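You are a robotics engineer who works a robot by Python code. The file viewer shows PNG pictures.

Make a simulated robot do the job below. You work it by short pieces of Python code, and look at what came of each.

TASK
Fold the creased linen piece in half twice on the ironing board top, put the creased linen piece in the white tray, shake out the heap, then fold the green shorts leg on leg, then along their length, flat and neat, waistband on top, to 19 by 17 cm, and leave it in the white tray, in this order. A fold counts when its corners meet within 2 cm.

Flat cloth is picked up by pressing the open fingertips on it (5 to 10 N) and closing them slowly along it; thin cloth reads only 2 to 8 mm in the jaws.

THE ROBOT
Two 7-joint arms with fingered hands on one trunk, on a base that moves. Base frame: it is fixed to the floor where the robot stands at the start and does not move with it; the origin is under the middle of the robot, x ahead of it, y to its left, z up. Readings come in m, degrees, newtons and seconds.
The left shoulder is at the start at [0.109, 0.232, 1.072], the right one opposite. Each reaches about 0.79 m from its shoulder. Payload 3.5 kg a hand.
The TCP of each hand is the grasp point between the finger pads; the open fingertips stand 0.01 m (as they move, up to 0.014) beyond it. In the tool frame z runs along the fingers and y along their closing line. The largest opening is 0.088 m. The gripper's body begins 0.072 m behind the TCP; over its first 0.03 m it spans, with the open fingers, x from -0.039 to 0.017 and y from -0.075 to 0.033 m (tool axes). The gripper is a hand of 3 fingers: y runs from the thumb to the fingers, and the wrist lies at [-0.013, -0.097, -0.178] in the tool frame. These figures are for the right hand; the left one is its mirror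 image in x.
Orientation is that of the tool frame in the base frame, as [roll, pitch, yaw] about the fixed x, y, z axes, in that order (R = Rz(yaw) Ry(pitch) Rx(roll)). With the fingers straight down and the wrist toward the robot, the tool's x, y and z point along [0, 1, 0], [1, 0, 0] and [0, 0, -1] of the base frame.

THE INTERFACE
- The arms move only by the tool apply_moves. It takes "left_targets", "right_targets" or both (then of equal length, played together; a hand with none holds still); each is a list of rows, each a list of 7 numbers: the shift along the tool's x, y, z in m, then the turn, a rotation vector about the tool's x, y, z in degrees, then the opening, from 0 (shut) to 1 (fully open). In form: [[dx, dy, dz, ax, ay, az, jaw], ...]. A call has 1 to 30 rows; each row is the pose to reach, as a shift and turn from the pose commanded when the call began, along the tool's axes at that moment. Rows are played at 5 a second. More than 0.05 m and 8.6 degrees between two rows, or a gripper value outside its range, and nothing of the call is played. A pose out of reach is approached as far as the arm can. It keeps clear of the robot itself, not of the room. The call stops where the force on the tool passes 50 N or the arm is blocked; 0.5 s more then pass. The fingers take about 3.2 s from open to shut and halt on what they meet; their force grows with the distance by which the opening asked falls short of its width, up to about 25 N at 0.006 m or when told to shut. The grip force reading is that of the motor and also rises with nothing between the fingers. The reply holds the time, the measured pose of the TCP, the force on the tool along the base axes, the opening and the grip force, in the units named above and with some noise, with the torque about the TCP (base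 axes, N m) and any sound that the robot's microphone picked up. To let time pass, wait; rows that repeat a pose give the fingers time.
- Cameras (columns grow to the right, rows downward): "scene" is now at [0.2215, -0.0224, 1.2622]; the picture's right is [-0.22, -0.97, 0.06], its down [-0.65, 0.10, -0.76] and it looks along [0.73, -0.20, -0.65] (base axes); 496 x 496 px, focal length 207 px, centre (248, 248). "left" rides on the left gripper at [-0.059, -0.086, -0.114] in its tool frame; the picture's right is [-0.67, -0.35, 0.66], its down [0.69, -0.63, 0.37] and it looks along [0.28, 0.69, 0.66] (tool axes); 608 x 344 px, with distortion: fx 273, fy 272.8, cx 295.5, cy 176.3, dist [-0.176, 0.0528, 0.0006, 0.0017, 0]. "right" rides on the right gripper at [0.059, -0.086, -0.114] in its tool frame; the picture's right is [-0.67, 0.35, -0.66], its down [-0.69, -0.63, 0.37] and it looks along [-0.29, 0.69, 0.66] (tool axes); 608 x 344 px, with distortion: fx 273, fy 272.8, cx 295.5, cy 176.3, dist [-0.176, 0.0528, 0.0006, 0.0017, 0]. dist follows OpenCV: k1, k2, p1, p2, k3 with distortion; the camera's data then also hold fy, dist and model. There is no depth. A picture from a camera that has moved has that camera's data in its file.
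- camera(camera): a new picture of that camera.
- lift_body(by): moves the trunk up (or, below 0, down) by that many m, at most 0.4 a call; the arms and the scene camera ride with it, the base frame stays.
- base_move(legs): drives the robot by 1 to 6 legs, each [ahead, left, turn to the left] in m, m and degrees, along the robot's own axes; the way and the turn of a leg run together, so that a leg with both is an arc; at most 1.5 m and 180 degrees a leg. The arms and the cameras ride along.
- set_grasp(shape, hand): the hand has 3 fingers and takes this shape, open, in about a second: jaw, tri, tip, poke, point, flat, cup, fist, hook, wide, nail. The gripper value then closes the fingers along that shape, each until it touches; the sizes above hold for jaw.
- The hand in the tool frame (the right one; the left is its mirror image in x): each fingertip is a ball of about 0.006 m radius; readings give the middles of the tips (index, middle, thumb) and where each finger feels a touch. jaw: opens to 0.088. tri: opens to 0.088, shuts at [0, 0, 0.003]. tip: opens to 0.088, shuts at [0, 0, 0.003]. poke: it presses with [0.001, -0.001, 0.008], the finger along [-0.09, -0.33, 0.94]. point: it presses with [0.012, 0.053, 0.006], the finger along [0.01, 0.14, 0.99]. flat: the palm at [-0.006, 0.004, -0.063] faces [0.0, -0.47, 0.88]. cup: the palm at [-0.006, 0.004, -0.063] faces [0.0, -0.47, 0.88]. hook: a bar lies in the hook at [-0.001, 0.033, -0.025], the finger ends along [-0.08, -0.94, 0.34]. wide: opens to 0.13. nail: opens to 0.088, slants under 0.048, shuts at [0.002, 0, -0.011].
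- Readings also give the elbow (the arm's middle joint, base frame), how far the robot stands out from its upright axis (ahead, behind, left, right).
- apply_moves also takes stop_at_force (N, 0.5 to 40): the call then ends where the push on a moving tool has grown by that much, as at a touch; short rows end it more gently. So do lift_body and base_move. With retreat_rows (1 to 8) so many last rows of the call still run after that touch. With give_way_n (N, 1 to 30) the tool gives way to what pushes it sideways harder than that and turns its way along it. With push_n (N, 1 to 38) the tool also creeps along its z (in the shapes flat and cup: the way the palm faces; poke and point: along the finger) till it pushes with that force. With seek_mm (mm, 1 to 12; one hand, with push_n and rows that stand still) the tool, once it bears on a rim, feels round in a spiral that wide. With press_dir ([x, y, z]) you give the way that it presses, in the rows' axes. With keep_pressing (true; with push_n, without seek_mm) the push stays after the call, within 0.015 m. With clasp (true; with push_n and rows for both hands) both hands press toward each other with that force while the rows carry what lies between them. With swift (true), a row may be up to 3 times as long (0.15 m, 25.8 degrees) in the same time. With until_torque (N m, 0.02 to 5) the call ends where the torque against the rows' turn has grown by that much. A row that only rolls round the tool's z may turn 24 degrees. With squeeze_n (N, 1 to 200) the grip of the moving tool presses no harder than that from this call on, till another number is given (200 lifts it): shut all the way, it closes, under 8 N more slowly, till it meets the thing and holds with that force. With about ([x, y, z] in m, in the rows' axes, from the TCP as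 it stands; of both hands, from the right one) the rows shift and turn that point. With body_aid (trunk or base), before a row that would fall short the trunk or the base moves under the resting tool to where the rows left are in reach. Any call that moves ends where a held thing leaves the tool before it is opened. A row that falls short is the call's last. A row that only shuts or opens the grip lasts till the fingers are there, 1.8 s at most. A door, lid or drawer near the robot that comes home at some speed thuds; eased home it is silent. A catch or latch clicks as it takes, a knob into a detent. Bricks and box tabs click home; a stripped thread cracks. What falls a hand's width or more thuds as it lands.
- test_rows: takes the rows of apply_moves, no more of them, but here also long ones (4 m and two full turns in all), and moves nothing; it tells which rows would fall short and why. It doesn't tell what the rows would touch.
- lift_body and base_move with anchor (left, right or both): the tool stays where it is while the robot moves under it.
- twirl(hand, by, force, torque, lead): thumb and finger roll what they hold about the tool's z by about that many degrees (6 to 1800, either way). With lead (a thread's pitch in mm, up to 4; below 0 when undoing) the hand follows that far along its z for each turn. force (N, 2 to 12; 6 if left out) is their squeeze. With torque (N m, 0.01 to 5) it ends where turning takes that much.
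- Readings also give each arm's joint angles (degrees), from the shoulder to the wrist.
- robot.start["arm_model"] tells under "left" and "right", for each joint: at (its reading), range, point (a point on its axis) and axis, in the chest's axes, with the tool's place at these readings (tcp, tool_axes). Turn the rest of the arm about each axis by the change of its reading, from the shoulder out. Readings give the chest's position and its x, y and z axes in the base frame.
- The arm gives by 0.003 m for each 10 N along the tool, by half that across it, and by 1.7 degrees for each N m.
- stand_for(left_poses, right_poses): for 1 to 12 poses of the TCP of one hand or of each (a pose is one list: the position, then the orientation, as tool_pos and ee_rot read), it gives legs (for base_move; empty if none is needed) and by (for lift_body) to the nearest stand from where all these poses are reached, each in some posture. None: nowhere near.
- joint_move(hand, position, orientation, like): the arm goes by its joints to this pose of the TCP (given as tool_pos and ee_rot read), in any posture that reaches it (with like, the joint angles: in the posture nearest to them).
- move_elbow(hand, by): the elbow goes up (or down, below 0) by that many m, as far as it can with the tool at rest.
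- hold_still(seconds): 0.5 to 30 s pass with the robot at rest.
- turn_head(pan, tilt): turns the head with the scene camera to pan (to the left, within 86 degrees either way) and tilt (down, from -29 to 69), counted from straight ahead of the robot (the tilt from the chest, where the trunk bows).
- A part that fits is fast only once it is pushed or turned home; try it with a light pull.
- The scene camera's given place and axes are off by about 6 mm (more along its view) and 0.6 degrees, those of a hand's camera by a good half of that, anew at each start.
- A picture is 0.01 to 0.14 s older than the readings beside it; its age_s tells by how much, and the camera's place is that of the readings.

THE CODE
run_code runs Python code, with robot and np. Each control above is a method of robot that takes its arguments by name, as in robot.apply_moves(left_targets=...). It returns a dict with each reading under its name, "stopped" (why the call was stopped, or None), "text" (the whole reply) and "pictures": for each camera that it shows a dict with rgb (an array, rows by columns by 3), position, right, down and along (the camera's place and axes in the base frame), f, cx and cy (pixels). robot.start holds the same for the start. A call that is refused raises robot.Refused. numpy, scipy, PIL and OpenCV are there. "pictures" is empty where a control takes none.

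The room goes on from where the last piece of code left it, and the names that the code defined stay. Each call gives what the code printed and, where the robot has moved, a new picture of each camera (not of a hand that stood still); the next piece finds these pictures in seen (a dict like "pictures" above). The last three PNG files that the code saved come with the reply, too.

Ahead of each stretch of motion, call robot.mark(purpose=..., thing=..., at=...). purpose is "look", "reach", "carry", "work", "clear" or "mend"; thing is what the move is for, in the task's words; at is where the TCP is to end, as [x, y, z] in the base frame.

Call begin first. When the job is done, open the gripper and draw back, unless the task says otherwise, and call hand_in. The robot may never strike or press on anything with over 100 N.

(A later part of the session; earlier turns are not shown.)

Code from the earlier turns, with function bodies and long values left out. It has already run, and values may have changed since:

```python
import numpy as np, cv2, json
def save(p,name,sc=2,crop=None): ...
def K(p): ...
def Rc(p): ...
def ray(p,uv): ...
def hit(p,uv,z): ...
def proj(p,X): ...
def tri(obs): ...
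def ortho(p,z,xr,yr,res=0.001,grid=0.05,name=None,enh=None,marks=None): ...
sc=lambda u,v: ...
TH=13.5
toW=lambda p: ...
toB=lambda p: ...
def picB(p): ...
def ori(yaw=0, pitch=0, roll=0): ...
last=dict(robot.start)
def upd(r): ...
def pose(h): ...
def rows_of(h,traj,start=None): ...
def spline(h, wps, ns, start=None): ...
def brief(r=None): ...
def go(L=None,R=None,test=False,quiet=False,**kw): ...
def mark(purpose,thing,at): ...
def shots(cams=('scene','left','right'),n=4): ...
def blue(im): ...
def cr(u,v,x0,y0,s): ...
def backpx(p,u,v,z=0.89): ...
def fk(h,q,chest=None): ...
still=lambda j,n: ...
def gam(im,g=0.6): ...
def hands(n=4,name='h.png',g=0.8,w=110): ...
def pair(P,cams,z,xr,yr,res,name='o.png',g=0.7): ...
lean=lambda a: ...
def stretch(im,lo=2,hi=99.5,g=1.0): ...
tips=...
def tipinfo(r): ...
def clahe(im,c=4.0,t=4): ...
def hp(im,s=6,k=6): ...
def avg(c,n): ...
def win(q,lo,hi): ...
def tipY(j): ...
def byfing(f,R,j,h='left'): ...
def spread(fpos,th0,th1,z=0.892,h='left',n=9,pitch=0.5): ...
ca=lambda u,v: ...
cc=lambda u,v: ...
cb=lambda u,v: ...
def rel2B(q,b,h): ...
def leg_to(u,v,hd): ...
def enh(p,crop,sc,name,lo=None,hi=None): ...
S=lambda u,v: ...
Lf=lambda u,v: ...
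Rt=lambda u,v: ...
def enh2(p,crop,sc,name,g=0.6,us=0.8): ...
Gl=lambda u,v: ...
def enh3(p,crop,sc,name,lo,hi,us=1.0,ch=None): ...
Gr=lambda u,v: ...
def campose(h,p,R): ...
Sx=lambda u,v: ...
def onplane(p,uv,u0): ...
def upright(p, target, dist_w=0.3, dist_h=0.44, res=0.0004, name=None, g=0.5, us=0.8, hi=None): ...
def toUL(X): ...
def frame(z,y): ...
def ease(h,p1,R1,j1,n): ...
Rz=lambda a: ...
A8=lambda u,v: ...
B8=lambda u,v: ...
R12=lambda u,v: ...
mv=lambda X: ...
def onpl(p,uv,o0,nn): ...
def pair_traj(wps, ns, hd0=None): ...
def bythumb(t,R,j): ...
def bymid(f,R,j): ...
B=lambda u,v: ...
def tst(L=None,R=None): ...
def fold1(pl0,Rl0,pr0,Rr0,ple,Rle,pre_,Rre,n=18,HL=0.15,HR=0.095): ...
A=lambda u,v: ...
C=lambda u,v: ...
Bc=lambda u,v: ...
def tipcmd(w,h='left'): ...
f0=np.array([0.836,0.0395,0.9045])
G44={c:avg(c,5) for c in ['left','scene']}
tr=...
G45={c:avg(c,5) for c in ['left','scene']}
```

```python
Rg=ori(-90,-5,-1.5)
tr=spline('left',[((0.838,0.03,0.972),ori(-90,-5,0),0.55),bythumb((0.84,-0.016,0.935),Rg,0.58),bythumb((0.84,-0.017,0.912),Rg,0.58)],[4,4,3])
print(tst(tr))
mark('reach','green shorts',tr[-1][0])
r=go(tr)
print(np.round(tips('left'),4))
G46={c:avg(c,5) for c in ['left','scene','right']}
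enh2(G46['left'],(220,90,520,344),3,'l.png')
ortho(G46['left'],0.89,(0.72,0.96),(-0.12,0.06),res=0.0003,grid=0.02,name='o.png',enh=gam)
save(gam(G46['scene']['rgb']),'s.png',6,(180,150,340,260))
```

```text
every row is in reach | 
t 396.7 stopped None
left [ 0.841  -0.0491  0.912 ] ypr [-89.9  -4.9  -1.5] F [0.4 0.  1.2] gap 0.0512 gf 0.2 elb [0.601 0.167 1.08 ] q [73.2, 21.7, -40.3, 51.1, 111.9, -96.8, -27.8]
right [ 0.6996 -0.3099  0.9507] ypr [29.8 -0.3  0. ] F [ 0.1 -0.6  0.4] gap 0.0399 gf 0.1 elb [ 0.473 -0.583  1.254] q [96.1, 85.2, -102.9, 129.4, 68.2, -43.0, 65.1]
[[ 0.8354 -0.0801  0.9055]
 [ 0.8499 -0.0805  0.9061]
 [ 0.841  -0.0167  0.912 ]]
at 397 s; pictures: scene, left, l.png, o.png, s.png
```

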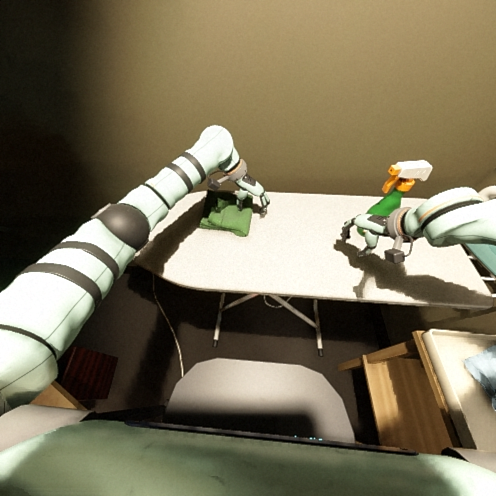

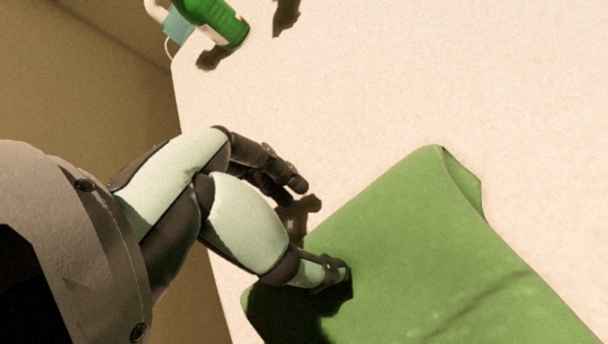

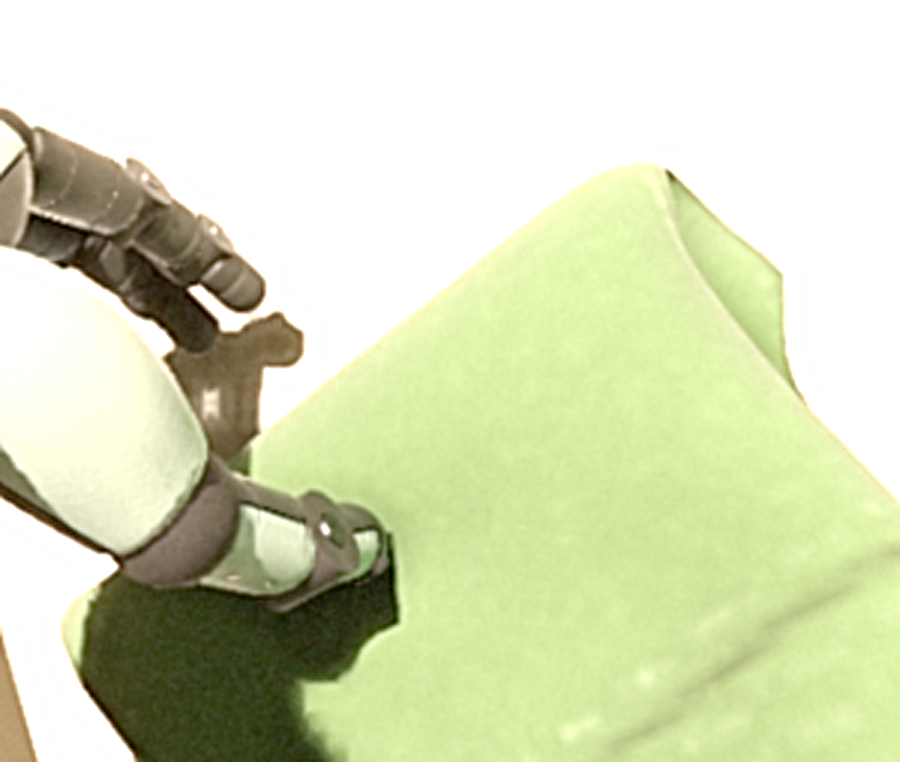

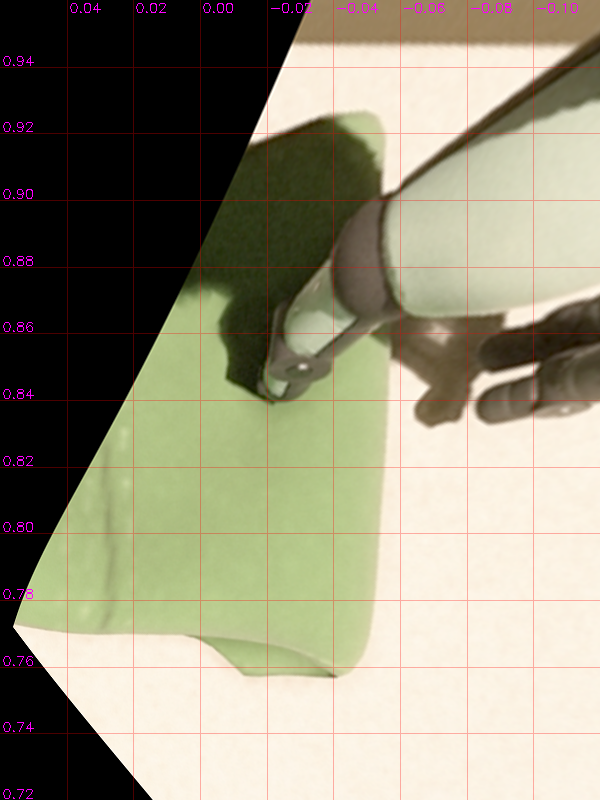

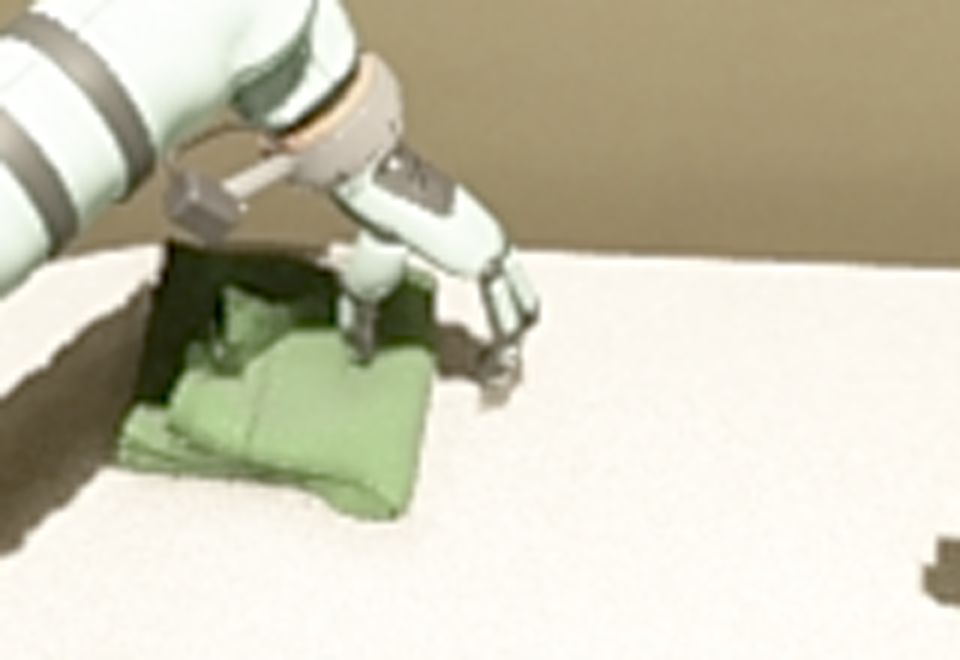

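```python
Rg=ori(-90,-3.8,-2)
tr=[bythumb((0.841,-0.0145,z),Rg,0.58) for z in [0.907,0.902,0.898,0.895,0.893,0.8915,0.8905]]
mark('reach','green shorts',tr[-1][0])
r=go(tr,stop_at_force=7)
print(np.round(tips('left'),4)); print([l for l in r['text'].split('\n') if 'touch' in l])
G47={c:avg(c,5) for c in ['left','scene']}
enh2(G47['left'],(220,90,520,344),3,'l.png')
ortho(G47['left'],0.89,(0.72,0.96),(-0.12,0.06),res=0.0003,grid=0.02,name='o.png',enh=gam)
save(gam(G47['scene']['rgb']),'s.png',6,(180,150,340,260))
```

```text
t 398.4 stopped None
left [ 0.8408 -0.0471  0.8934] ypr [-90.   -3.8  -1.9] F [0.3 0.1 3.9] gap 0.0517 gf 0.0 elb [0.598 0.165 1.071] q [71.7, 20.6, -39.6, 48.5, 111.2, -95.1, -31.6]
right [ 0.6991 -0.3102  0.9509] ypr [29.8 -0.2  0. ] F [ 0.  -0.7  0.4] gap 0.0399 gf 0.1 elb [ 0.473 -0.583  1.254] q [96.1, 85.2, -102.9, 129.3, 68.2, -43.0, 65.0]
[[ 0.8352 -0.0783  0.8875]
 [ 0.8497 -0.0786  0.888 ]
 [ 0.8409 -0.0147  0.8927]]
[]
at 398 s; pictures: scene, left, l.png, o.png, s.png
```

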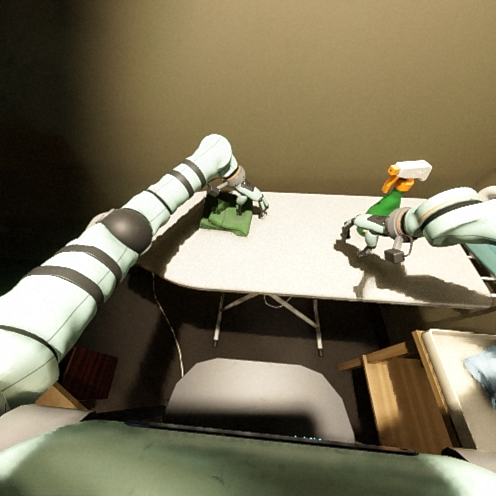

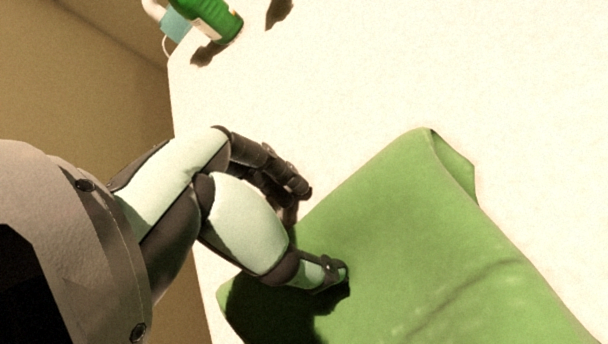

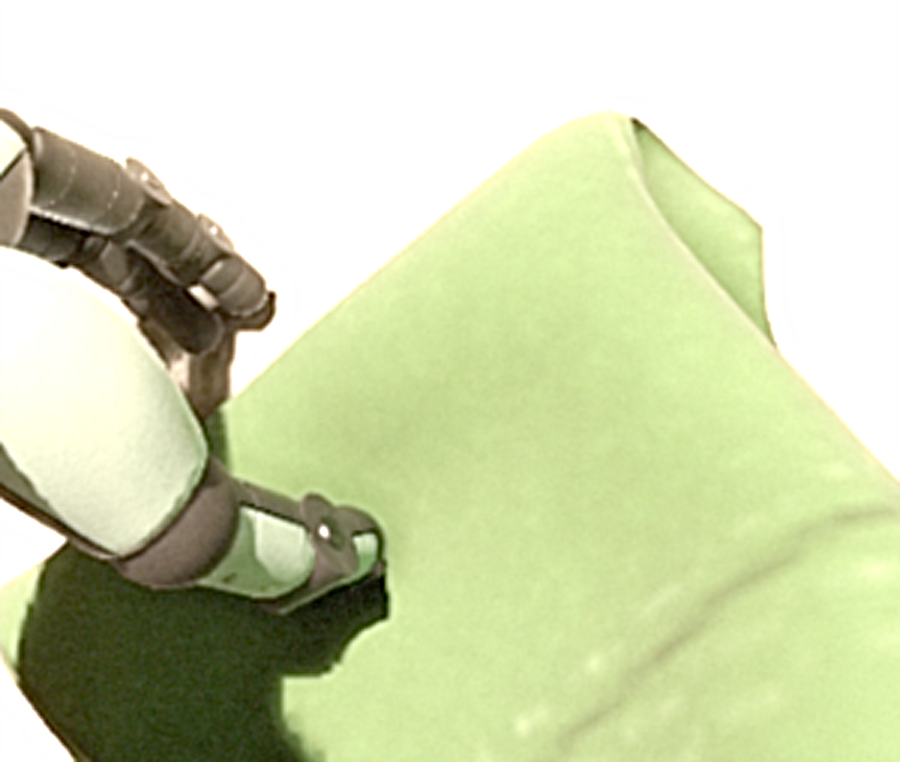

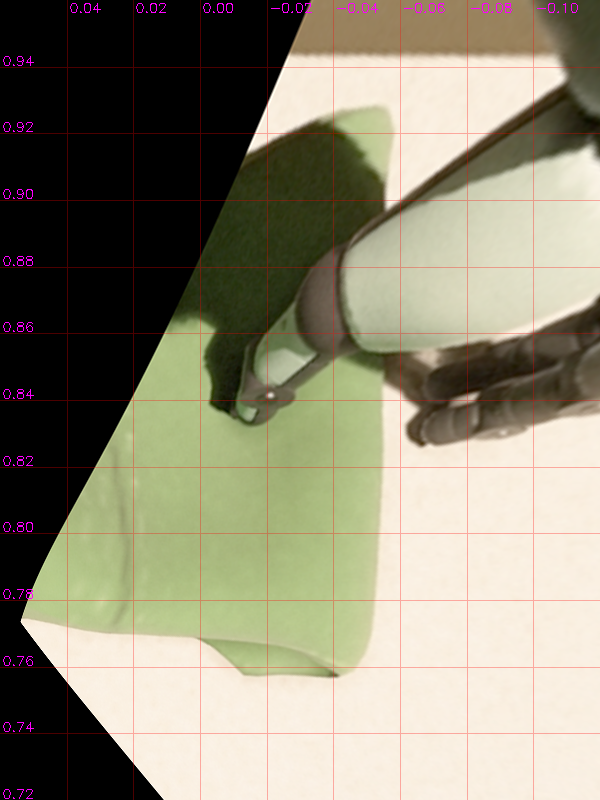

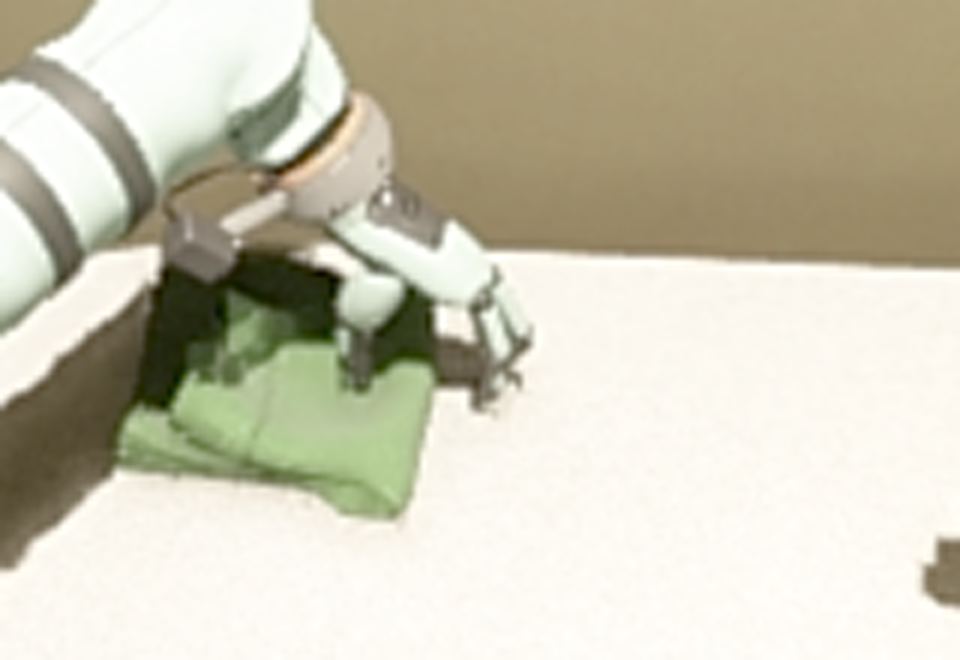

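```python
js=np.linspace(0.54,0.2,9)
tr=[bythumb((0.841,-0.0145,0.8910),ori(-90,max(-10,-np.degrees(np.arcsin(0.0052/(2*tipY(j))))),-2),j) for j in js]
tr.append(tr[-1])
print(tst(tr))
mark('reach','green shorts',tr[-1][0])
r=go(tr)
print(np.round(tips('left'),4)); print([l for l in r['text'].split('\n') if 'touch' in l])
G48={c:avg(c,5) for c in ['left','scene','right']}
enh2(G48['left'],(220,90,520,344),3,'l.png')
save(gam(G48['scene']['rgb']),'s.png',6,(180,150,340,260))
save(gam(G48['right']['rgb']),'r.png',5,(150,0,330,100))
```

```text
every row is in reach | 
t 400.9 stopped None
left [ 0.8417 -0.0318  0.8921] ypr [-89.9  -9.7  -1.9] F [ 1.1 -3.4  7.6] gap 0.0163 gf 5.4 elb [0.601 0.164 1.078] q [73.1, 21.2, -42.0, 48.3, 109.7, -98.0, -28.7]
right [ 0.6991 -0.3105  0.9508] ypr [29.8 -0.2  0. ] F [ 0.6 -1.3  0.4] gap 0.0399 gf 0.1 elb [ 0.473 -0.583  1.254] q [96.1, 85.1, -102.9, 129.3, 68.2, -43.0, 65.0]
[[ 0.8366 -0.0427  0.8882]
 [ 0.8516 -0.0458  0.8877]
 [ 0.8403 -0.0246  0.8936]]
[]
at 401 s; pictures: scene, left, l.png, s.png, r.png
```

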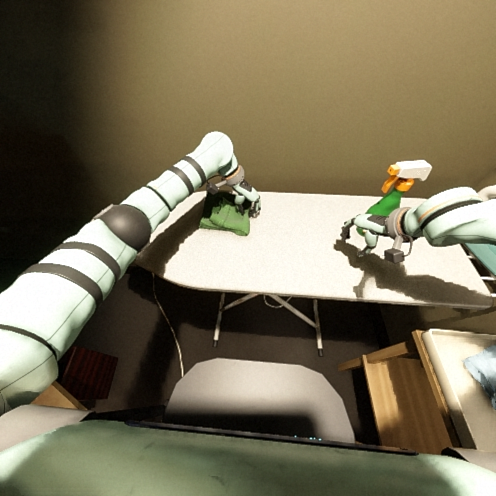

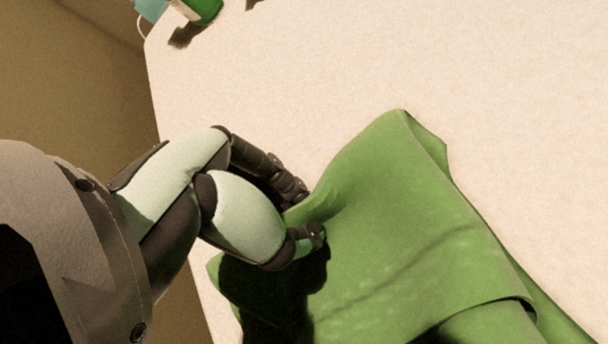

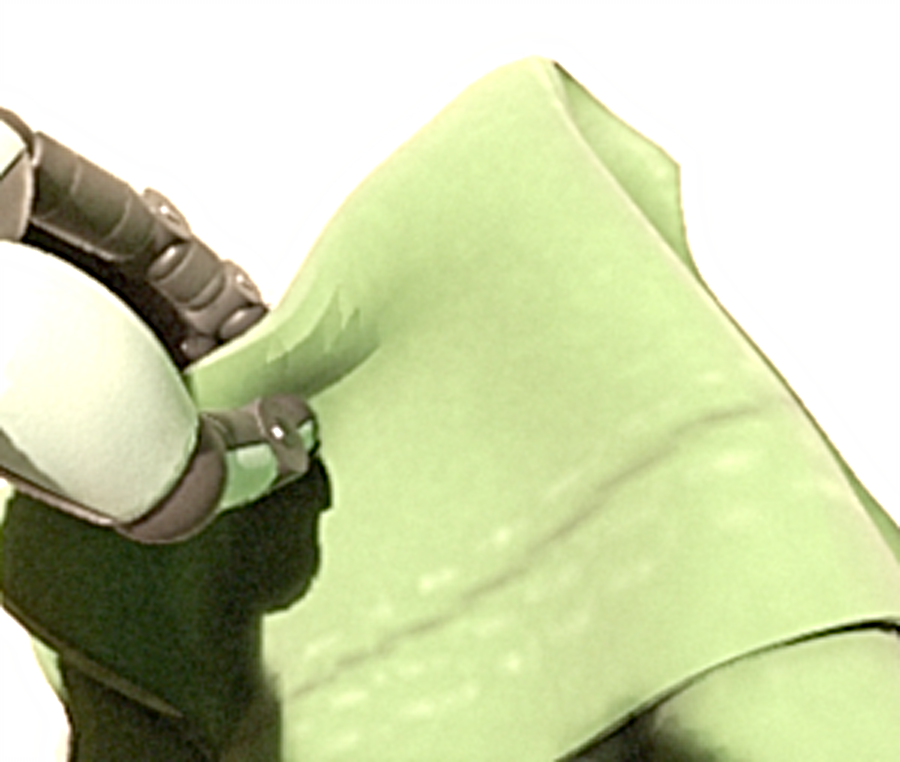

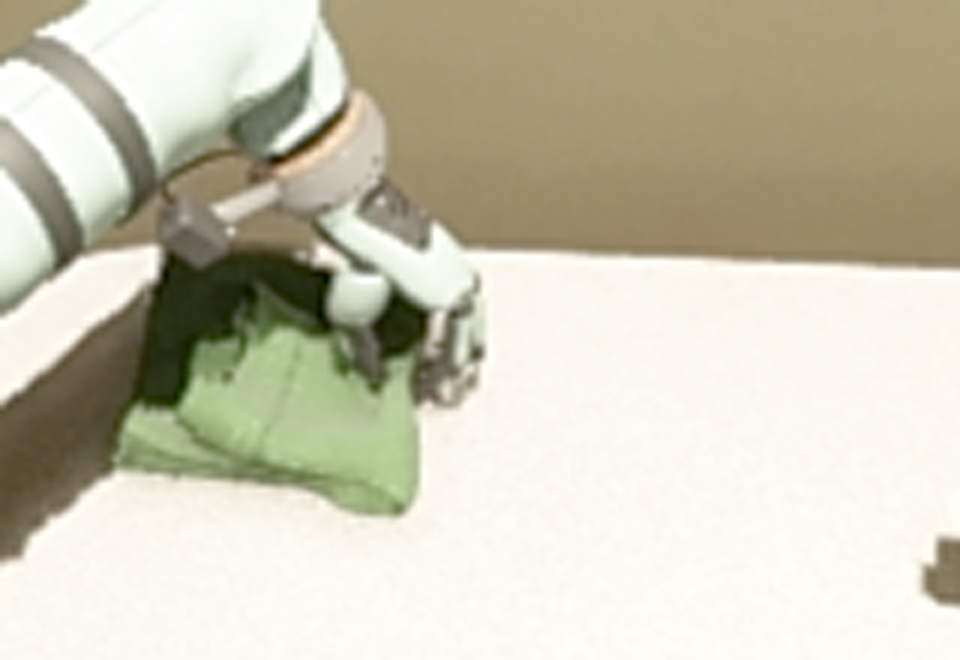

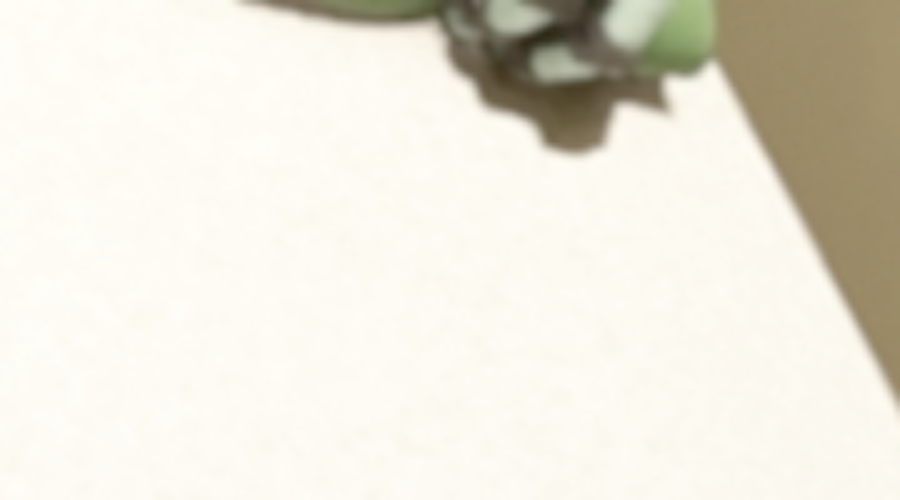

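```python
Rg=ori(-90,-10,-2)
tr=[(np.array([0.8415,v_,z_]),Rg,j) for v_,z_,j in [(-0.0295,0.8905,0.14),(-0.029,0.891,0.08),(-0.0285,0.8915,0.02),(-0.0285,0.892,0),(-0.0285,0.8925,0)]]
mark('reach','green shorts',tr[-1][0])
r=go(tr,squeeze_n=16)
print(np.round(tips('left'),4))
mark('carry','green shorts',(0.835,-0.012,0.955))
r=go(spline('left',[((0.840,-0.027,0.91),ori(-90,-10,-1),0),((0.835,-0.012,0.955),ori(-90,-10,0),0)],[3,4]))
print(np.round(tips('left'),4))
G49={c:avg(c,4) for c in ['left','scene']}
enh2(G49['left'],(220,90,520,344),3,'l.png')
save(gam(G49['scene']['rgb']),'s.png',6,(180,150,340,260))
```

```text
t 402.3 stopped None
left [ 0.8414 -0.0283  0.8926] ypr [-89.8 -10.   -1.9] F [ 2.6 -3.7  8.3] gap 0.0112 gf 16.1 elb [0.601 0.167 1.078] q [73.0, 21.7, -42.0, 49.0, 109.7, -98.2, -28.3]
right [ 0.6992 -0.3103  0.9508] ypr [29.8 -0.2  0. ] F [ 0.6 -1.3  0.4] gap 0.0399 gf 0.1 elb [ 0.473 -0.583  1.254] q [96.1, 85.1, -102.9, 129.3, 68.2, -43.1, 65.1]
[[ 0.8373 -0.039   0.8865]
 [ 0.8499 -0.0397  0.8865]
 [ 0.8407 -0.0215  0.8944]]
t 404.2 stopped None
left [ 0.8348 -0.0093  0.952 ] ypr [-90.3 -10.2  -0.2] F [ 2.5  0.  -1.2] gap 0.0089 gf 15.8 elb [0.601 0.2   1.097] q [74.3, 28.7, -41.1, 60.5, 115.5, -104.8, -19.5]
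right [ 0.6996 -0.3098  0.9508] ypr [29.8 -0.3  0. ] F [ 0.3 -1.2  1.1] gap 0.0399 gf 0.0 elb [ 0.473 -0.583  1.254] q [96.1, 85.2, -102.9, 129.4, 68.2, -43.0, 65.0]
[[ 0.8309 -0.0189  0.947 ]
 [ 0.8442 -0.0187  0.9483]
 [ 0.8345 -0.002   0.9525]]
at 404 s; pictures: scene, left, l.png, s.png
```

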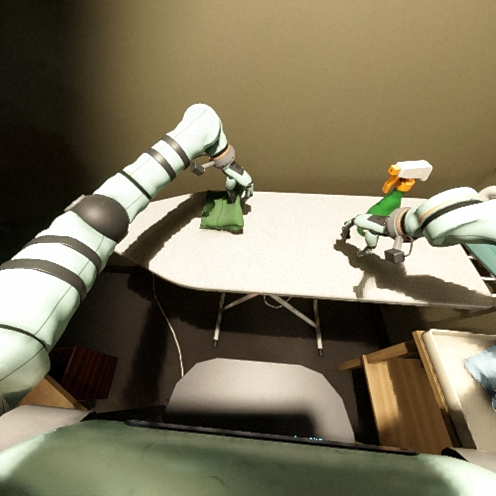

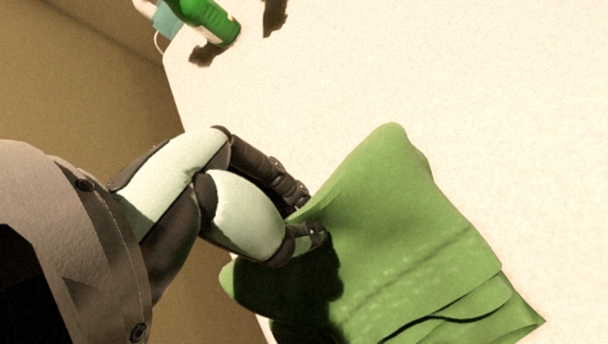

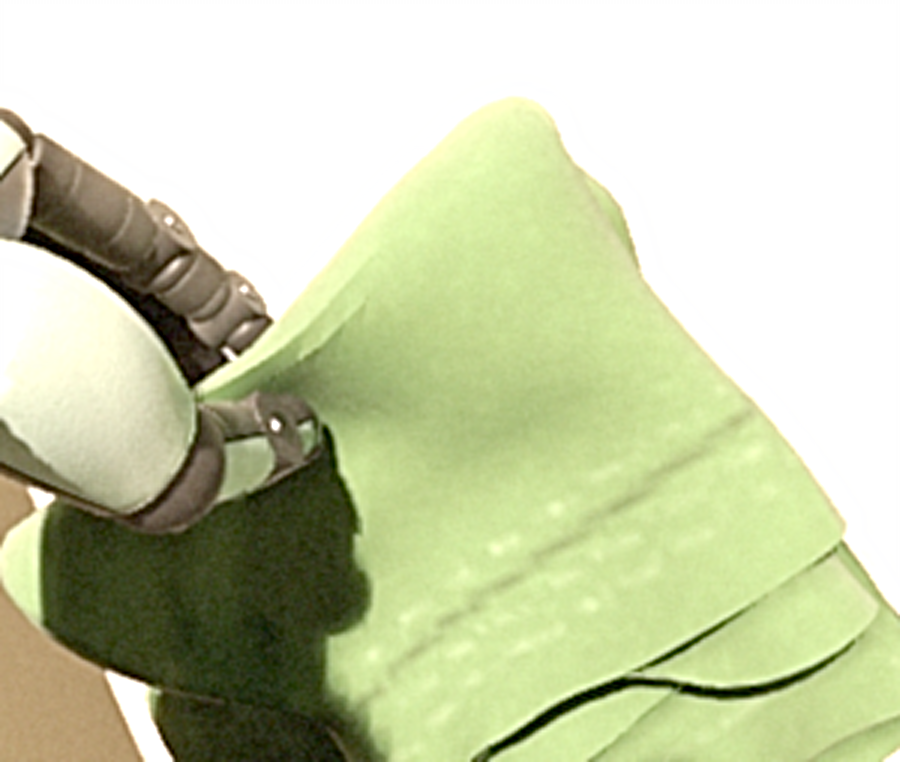

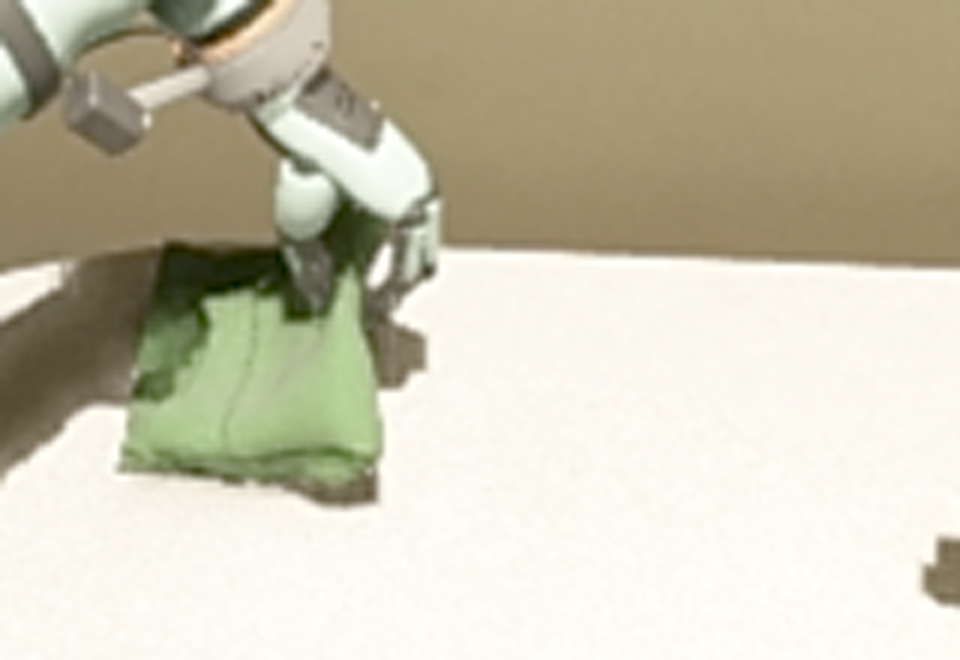

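```python
print([ (j['range']) for j in robot.start['arm_model']['left']['joints']] if 'joints' in robot.start['arm_model']['left'] else robot.start['arm_model']['left'].keys())
for yaw,pit in [(-90,-5),(-90,5),(-75,0),(-60,0)]:
    tr=spline('left',[((0.835,0.015,1.005),ori(-90,-6,0),0),((0.815,0.03,1.06),ori(-88,pit/2,0),0),((0.68,0.0,1.075),ori(yaw,pit,0),0)],[5,5,9])
    print(yaw,pit,tst(tr))
```

```text
dict_keys(['at', 'range', 'point', 'axis', 'slides', 'tcp', 'tool_axes'])
-90 -5 every row is in reach | 
-90 5 every row is in reach | 
-75 0 every row is in reach | 
-60 0 every row is in reach |
at 404 s; pictures: scene
```

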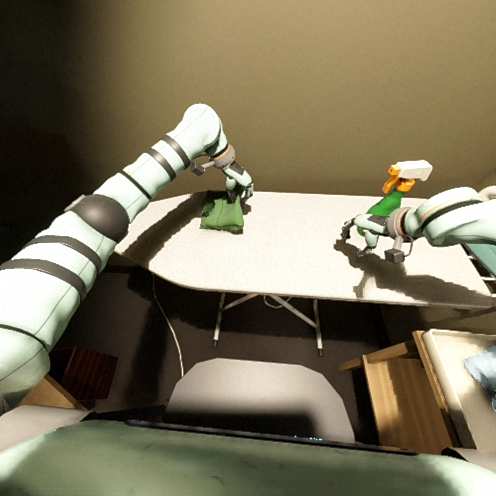

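```python
tr=spline('left',[((0.835,0.015,1.005),ori(-90,-6,0),0),((0.815,0.03,1.06),ori(-90,-2,0),0),((0.68,0.0,1.075),ori(-90,0,0),0)],[5,5,10])
mark('carry','green shorts',tr[-1][0])
r=go(tr)
print(np.round(tips('left'),4))
G50={c:avg(c,3) for c in ['left','scene','right']}
enh2(G50['left'],(220,90,520,344),3,'l.png')
save(gam(G50['scene']['rgb']),'s.png',5,(120,110,320,290))
save(gam(G50['right']['rgb']),'r.png',1.5)
```

```text
t 408.8 stopped None
left [0.6797 0.     1.0741] ypr [-90.    0.1   0.1] F [-0.2  0.8 -1.6] gap 0.0089 gf 15.7 elb [0.555 0.317 1.125] q [68.5, 52.4, -34.2, 110.0, 131.9, -99.6, 8.4]
right [ 0.6997 -0.3094  0.9506] ypr [29.8 -0.3 -0.1] F [ 0.8 -1.   1.4] gap 0.0399 gf 0.0 elb [ 0.473 -0.583  1.254] q [96.1, 85.1, -102.9, 129.3, 68.2, -43.0, 65.0]
[[ 0.6752 -0.0092  1.0713]
 [ 0.6892 -0.0098  1.0721]
 [ 0.6794  0.0073  1.0733]]
at 412 s; pictures: scene, left, l.png, s.png, r.png
```

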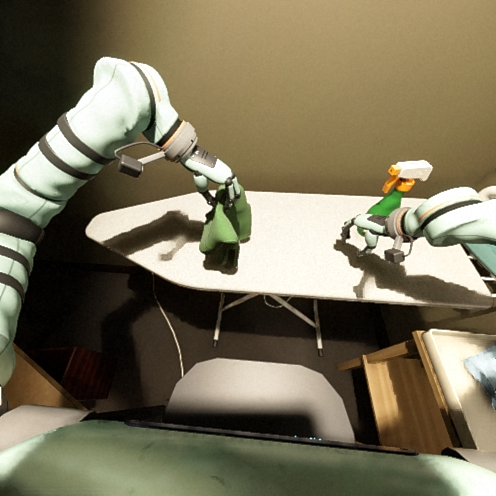

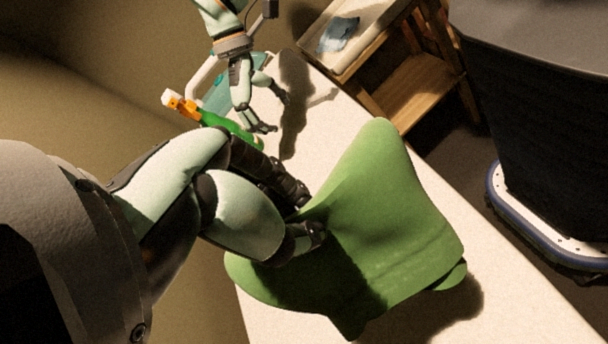

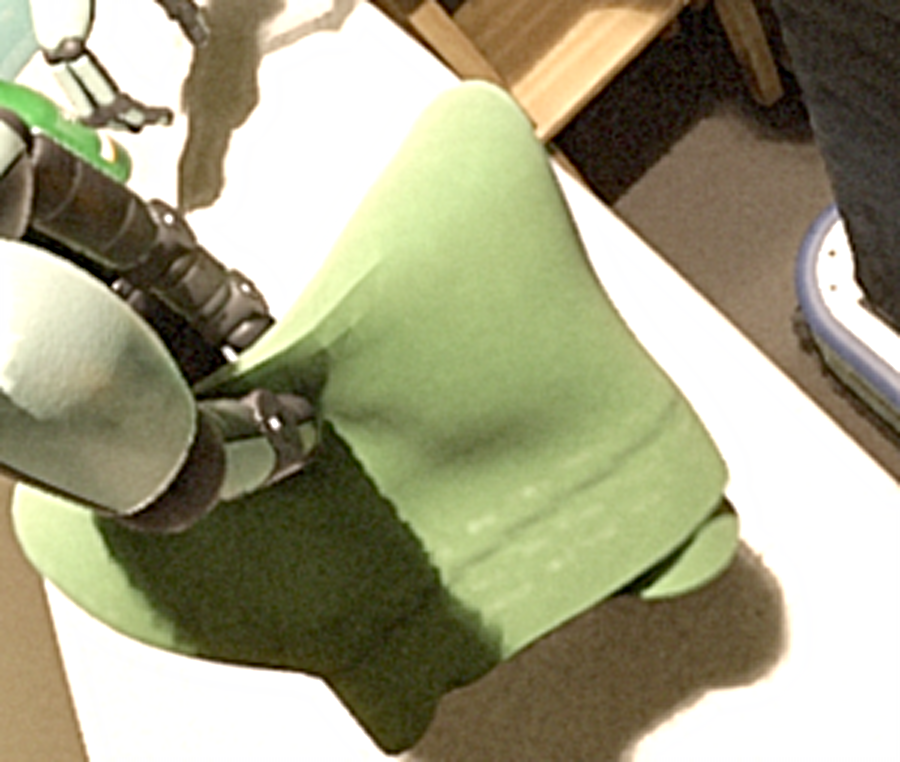

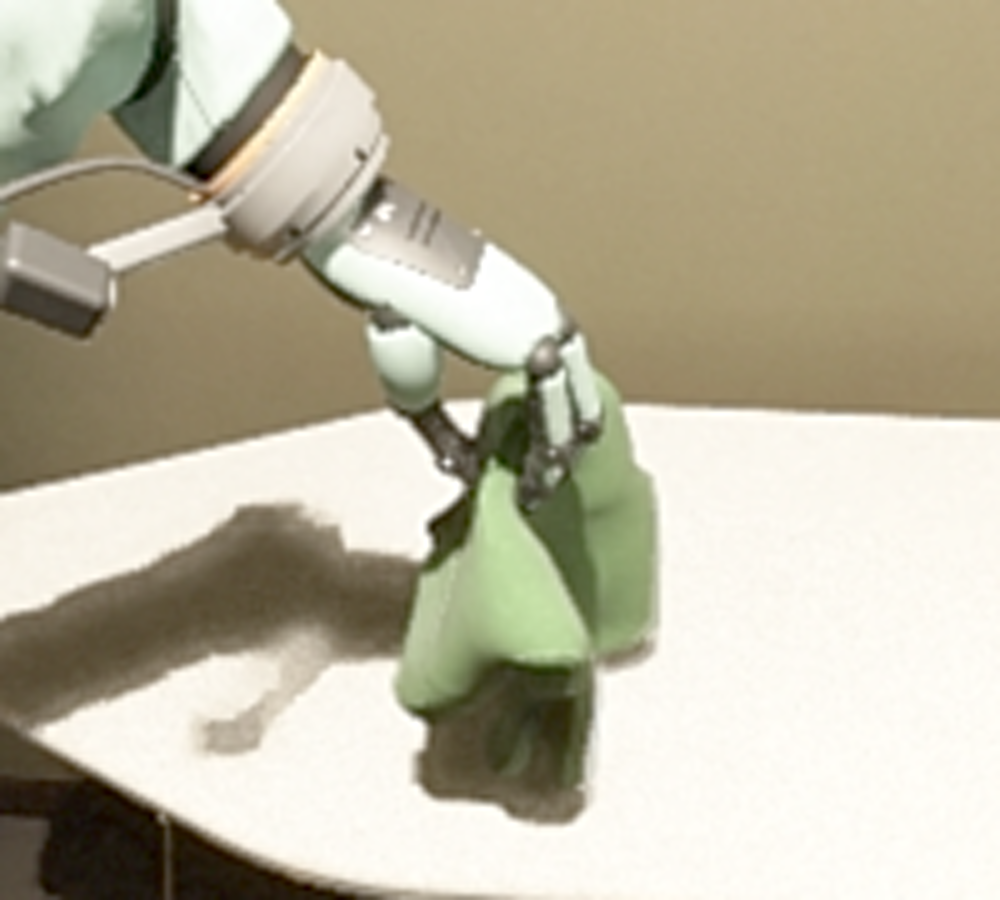

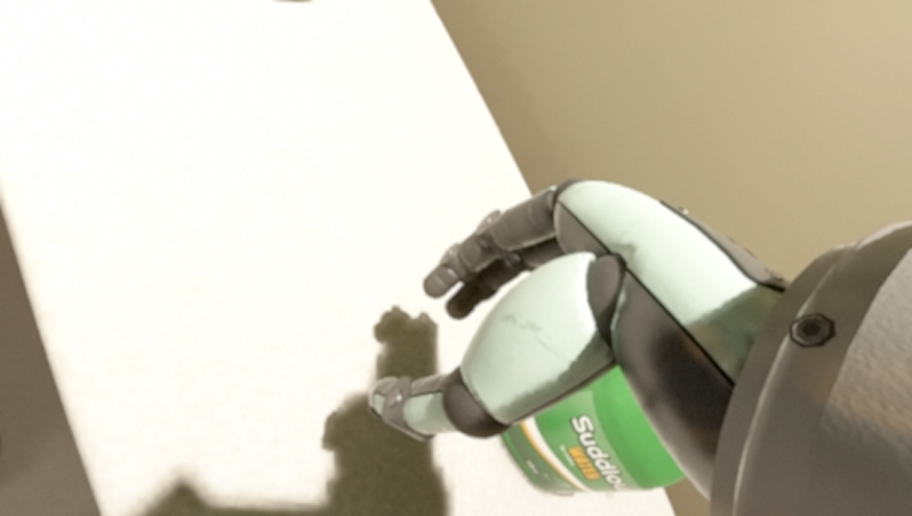

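```python
c=[]
for k,v in list(globals().items()):
    if isinstance(v,dict):
        p=v.get('scene') if isinstance(v.get('scene',None),dict) else (v if 'along' in v and 'rgb' in v else None)
        if p is not None and 'along' in p and p['rgb'].shape[0]==496:
            a=np.array(p['along']); c.append((round(np.degrees(np.arctan2(a[1],a[0]))),k,np.round(p['position'],2),p))
c.sort(key=lambda x:x[0])
for x in c[:12]: print(x[:3])
save(gam(c[0][3]['rgb']),'a.png',2)
```

```text
(-29, 'SB', array([ 0.21, -0.07,  1.26]))
(-27, 'P1', array([ 0.14, -0.06,  1.39]))
(-27, 'S1', array([ 0.14, -0.06,  1.39]))
(-15, 'P0', array([ 0.22, -0.02,  1.26]))
(-12, 'P2', array([ 0.4 , -0.09,  1.36]))
(-12, 'P3', array([ 0.45, -0.16,  1.36]))
(-12, 'P6', array([ 0.45, -0.15,  1.36]))
(-12, 'P8', array([ 0.45, -0.15,  1.36]))
(-12, 'P9', array([ 0.45, -0.15,  1.36]))
(-12, 'P10', array([ 0.45, -0.15,  1.36]))
(-12, 'P11', array([ 0.45, -0.15,  1.36]))
(-12, 'P13', array([ 0.45, -0.15,  1.36]))
at 412 s; pictures: a.png
```

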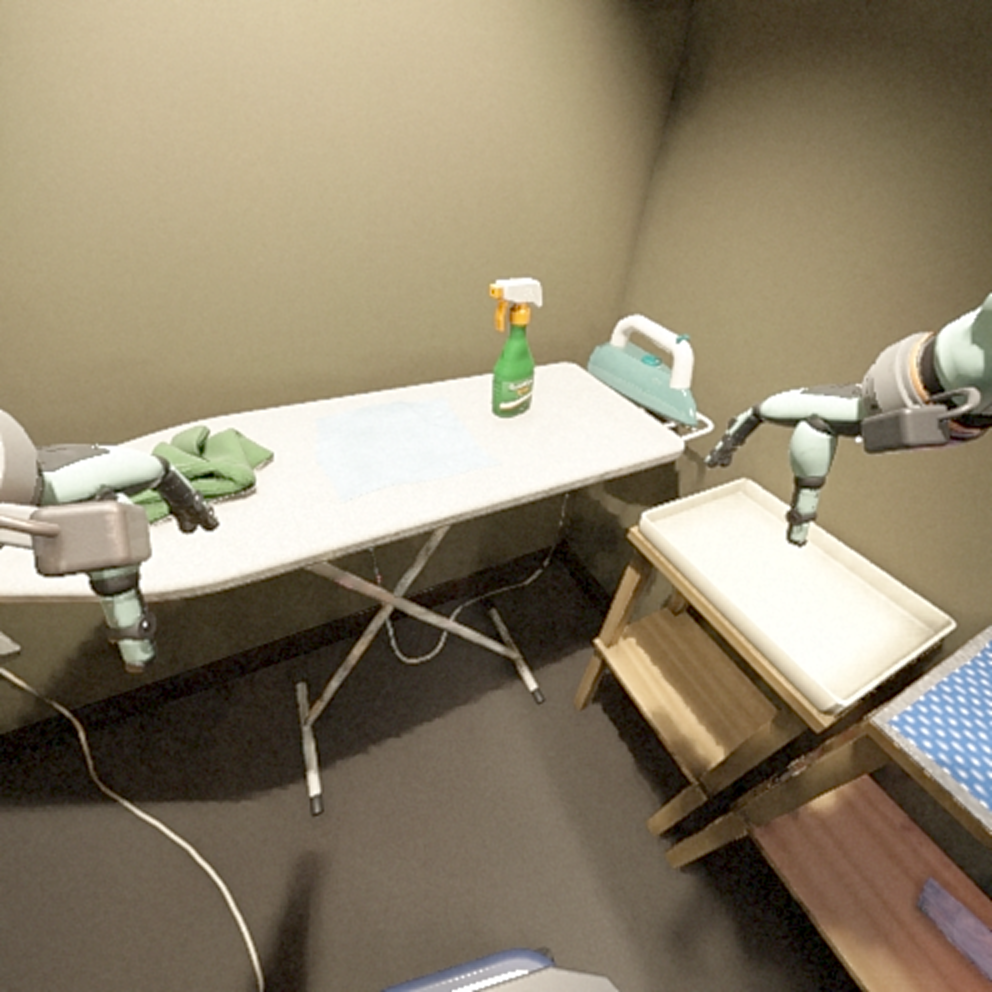

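```python
mark('look','white tray',pose('left')[0])
r=upd(robot.turn_head(pan=-75,tilt=45))
H1=avg('scene',3)
save(gam(H1['rgb']),'a.png',2)
print(H1['position'],H1['along'])
```

```text
[ 0.32938091 -0.17914216  1.3716    ] [ 0.10394421 -0.6803638  -0.7255    ]
at 414 s; pictures: scene, a.png
```

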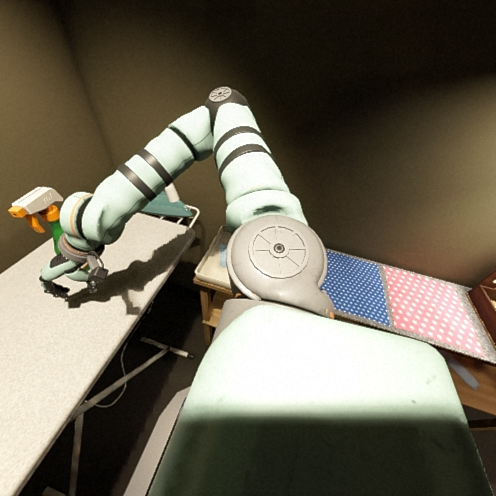

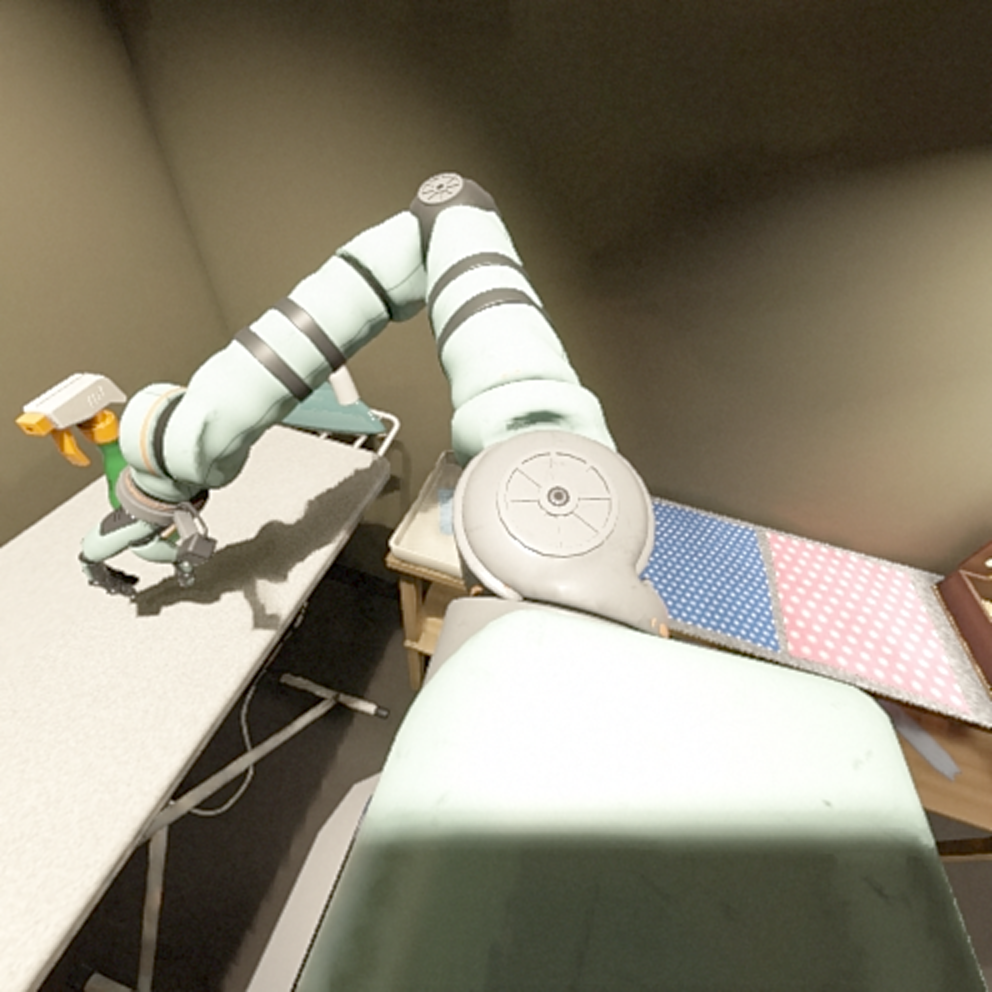

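```python
print(robot.start['arm_model']['left']['range'])
b0=toB([*last['robot x, y, heading'][:2],0])[:2]; h0=last['robot x, y, heading'][2]-TH; print(b0,h0)
def sweep(legs):
    out=[]; b=b0.copy(); h=h0
    for a,l,t in legs:
        for i in range(40):
            m=np.radians(h+t/80); b=b+np.array([a*np.cos(m)-l*np.sin(m),a*np.sin(m)+l*np.cos(m)])/40; h+=t/40; out.append((b.copy(),h))
    return out
pts={'Lelb':toB(last['left_elbow']),'Ltcp':pose('left')[0],'shorts':pose('left')[0]+[0.09,0,-0.08],'Rtcp':pose('right')[0],'Relb':toB(last['right_elbow'])}
obs={'noz':(0.785,-0.35),'bot':(0.81,-0.40),'iron':(0.64,-0.66)}
for tgt in [(0.13,-0.20,-90),(0.15,-0.21,-90)]:
    lg=leg_to(*tgt); sw=sweep([lg]); print(tgt,np.round(lg,3),np.round(sw[-1][0],3))
    for k,p in pts.items():
        P=np.array([b+(Rz(h-h0)@np.r_[p[:2]-b0,0])[:2] for b,h in sw])
        print('  ',k,{o:round(np.min(np.linalg.norm(P-np.array(q),axis=1)),3) for o,q in obs.items()},'minv',round(P[:,1].min(),3),np.round(P[-1],3))
    def virt(p,yaw,pit,roll=0):
        d=Rz(h0-tgt[2])@np.r_[np.array(p[:2])-tgt[:2],0]; return ((b0[0]+d[0],b0[1]+d[1],p[2]),ori(yaw+h0-tgt[2],pit,roll),0)
    tr=spline('left',[virt((0.37,-0.70,0.96),-180,0),virt((0.35,-0.70,0.89),-180,-5),virt((0.29,-0.70,0.81),-180,-12),virt((0.245,-0.70,0.765),-180,-15)],[8,4,4,4])
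    print(tst(tr))
```

```text
[[-66.0, 170.0], [-23.0, 147.0], [-147.0, 147.0], [2.0, 144.0], [-164.0, 164.0], [-164.0, 164.0], [-172.0, 172.0]]
[ 0.24972121 -0.09800412] 0.5
(0.13, -0.2, -90) [-1.50e-02 -1.74e-01 -9.05e+01] [ 0.13 -0.2 ]
   Lelb {'noz': np.float64(0.115), 'bot': np.float64(0.158), 'iron': np.float64(0.18)} minv -0.509 [ 0.542 -0.509]
   Ltcp {'noz': np.float64(0.149), 'bot': np.float64(0.191), 'iron': np.float64(0.211)} minv -0.631 [ 0.224 -0.631]
   shorts {'noz': np.float64(0.06), 'bot': np.float64(0.103), 'iron': np.float64(0.122)} minv -0.721 [ 0.224 -0.721]
   Rtcp {'noz': np.float64(0.096), 'bot': np.float64(0.138), 'iron': np.float64(0.157)} minv -0.691 [-0.085 -0.648]
   Relb {'noz': np.float64(0.413), 'bot': np.float64(0.407), 'iron': np.float64(0.198)} minv -0.685 [-0.356 -0.419]
every row is in reach | 
(0.15, -0.21, -90) [ 9.00e-03 -1.67e-01 -9.05e+01] [ 0.15 -0.21]
   Lelb {'noz': np.float64(0.098), 'bot': np.float64(0.14), 'iron': np.float64(0.161)} minv -0.519 [ 0.562 -0.519]
   Ltcp {'noz': np.float64(0.141), 'bot': np.float64(0.183), 'iron': np.float64(0.199)} minv -0.641 [ 0.244 -0.641]
   shorts {'noz': np.float64(0.053), 'bot': np.float64(0.094), 'iron': np.float64(0.111)} minv -0.731 [ 0.244 -0.731]
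   Rtcp {'noz': np.float64(0.096), 'bot': np.float64(0.137), 'iron': np.float64(0.153)} minv -0.696 [-0.065 -0.658]
   Relb {'noz': np.float64(0.412), 'bot': np.float64(0.406), 'iron': np.float64(0.197)} minv -0.685 [-0.336 -0.429]
every row is in reach |
at 414 s; pictures: scene
```

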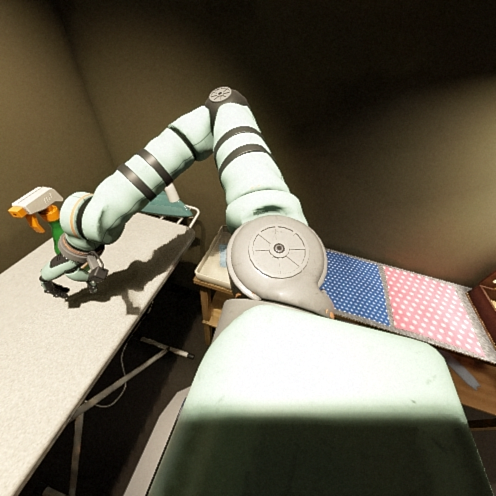

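```python
def legs_to(ts):
    out=[]; b=b0.copy(); h=h0
    for u,v,hd in ts:
        dh=hd-h; d=np.array([u,v])-b; m=np.radians(h+dh/2); a=np.radians(dh)/2; k=1 if abs(a)<1e-6 else a/np.sin(a)
        out.append([float(k*(d[0]*np.cos(m)+d[1]*np.sin(m))),float(k*(-d[0]*np.sin(m)+d[1]*np.cos(m))),float(dh)]); b=np.array([u,v]); h=hd
    return out
lg=legs_to([(0.175,-0.115,-30),(0.13,-0.20,-90)]); sw=sweep(lg); print(np.round(lg,3))
ok=True
for k,p in pts.items():
    P=np.array([b+(Rz(h-h0)@np.r_[p[:2]-b0,0])[:2] for b,h in sw])
    d={o:round(float(np.min(np.linalg.norm(P-np.array(q),axis=1))),3) for o,q in obs.items()}; print(k,d)
    if k=='Lelb' and d['noz']<0.125: ok=False
if ok:
    mark('carry','green shorts',(0.224,-0.631,1.074))
    upd(robot.turn_head(pan=12,tilt=52))
    r=upd(robot.base_move(legs=lg)); brief(r); print(toB([*last['robot x, y, heading'][:2],0]),last['robot x, y, heading'][2]-TH)
    H2={c:avg(c,3) for c in ['scene','left','right']}
    save(gam(H2['scene']['rgb']),'a.png',2)
```

```text
[[-6.90e-02 -3.60e-02 -3.05e+01]
 [ 5.40e-02 -8.50e-02 -6.00e+01]]
Lelb {'noz': 0.137, 'bot': 0.177, 'iron': 0.18}
Ltcp {'noz': 0.211, 'bot': 0.251, 'iron': 0.247}
shorts {'noz': 0.124, 'bot': 0.164, 'iron': 0.161}
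Rtcp {'noz': 0.096, 'bot': 0.142, 'iron': 0.209}
Relb {'noz': 0.398, 'bot': 0.392, 'iron': 0.19}
t 420.2 stopped None
left [ 0.2289 -0.6276  1.0747] ypr [1.799e+02 1.000e-01 1.000e-01] F [ 1.1 -1.5 -0.6] gap 0.0089 gf 15.5 elb [ 0.548 -0.504  1.125] q [68.6, 52.5, -34.2, 110.0, 132.1, -99.6, 8.4]
right [-0.0806 -0.6473  0.9506] ypr [-60.3  -0.2  -0. ] F [-0.3 -0.   0.9] gap 0.0399 gf 0.0 elb [-0.353 -0.42   1.254] q [96.1, 85.2, -102.9, 129.4, 68.2, -43.0, 65.0]
[ 0.133023   -0.20326997  0.        ] -89.4
at 424 s; pictures: scene, right, left, a.png
```

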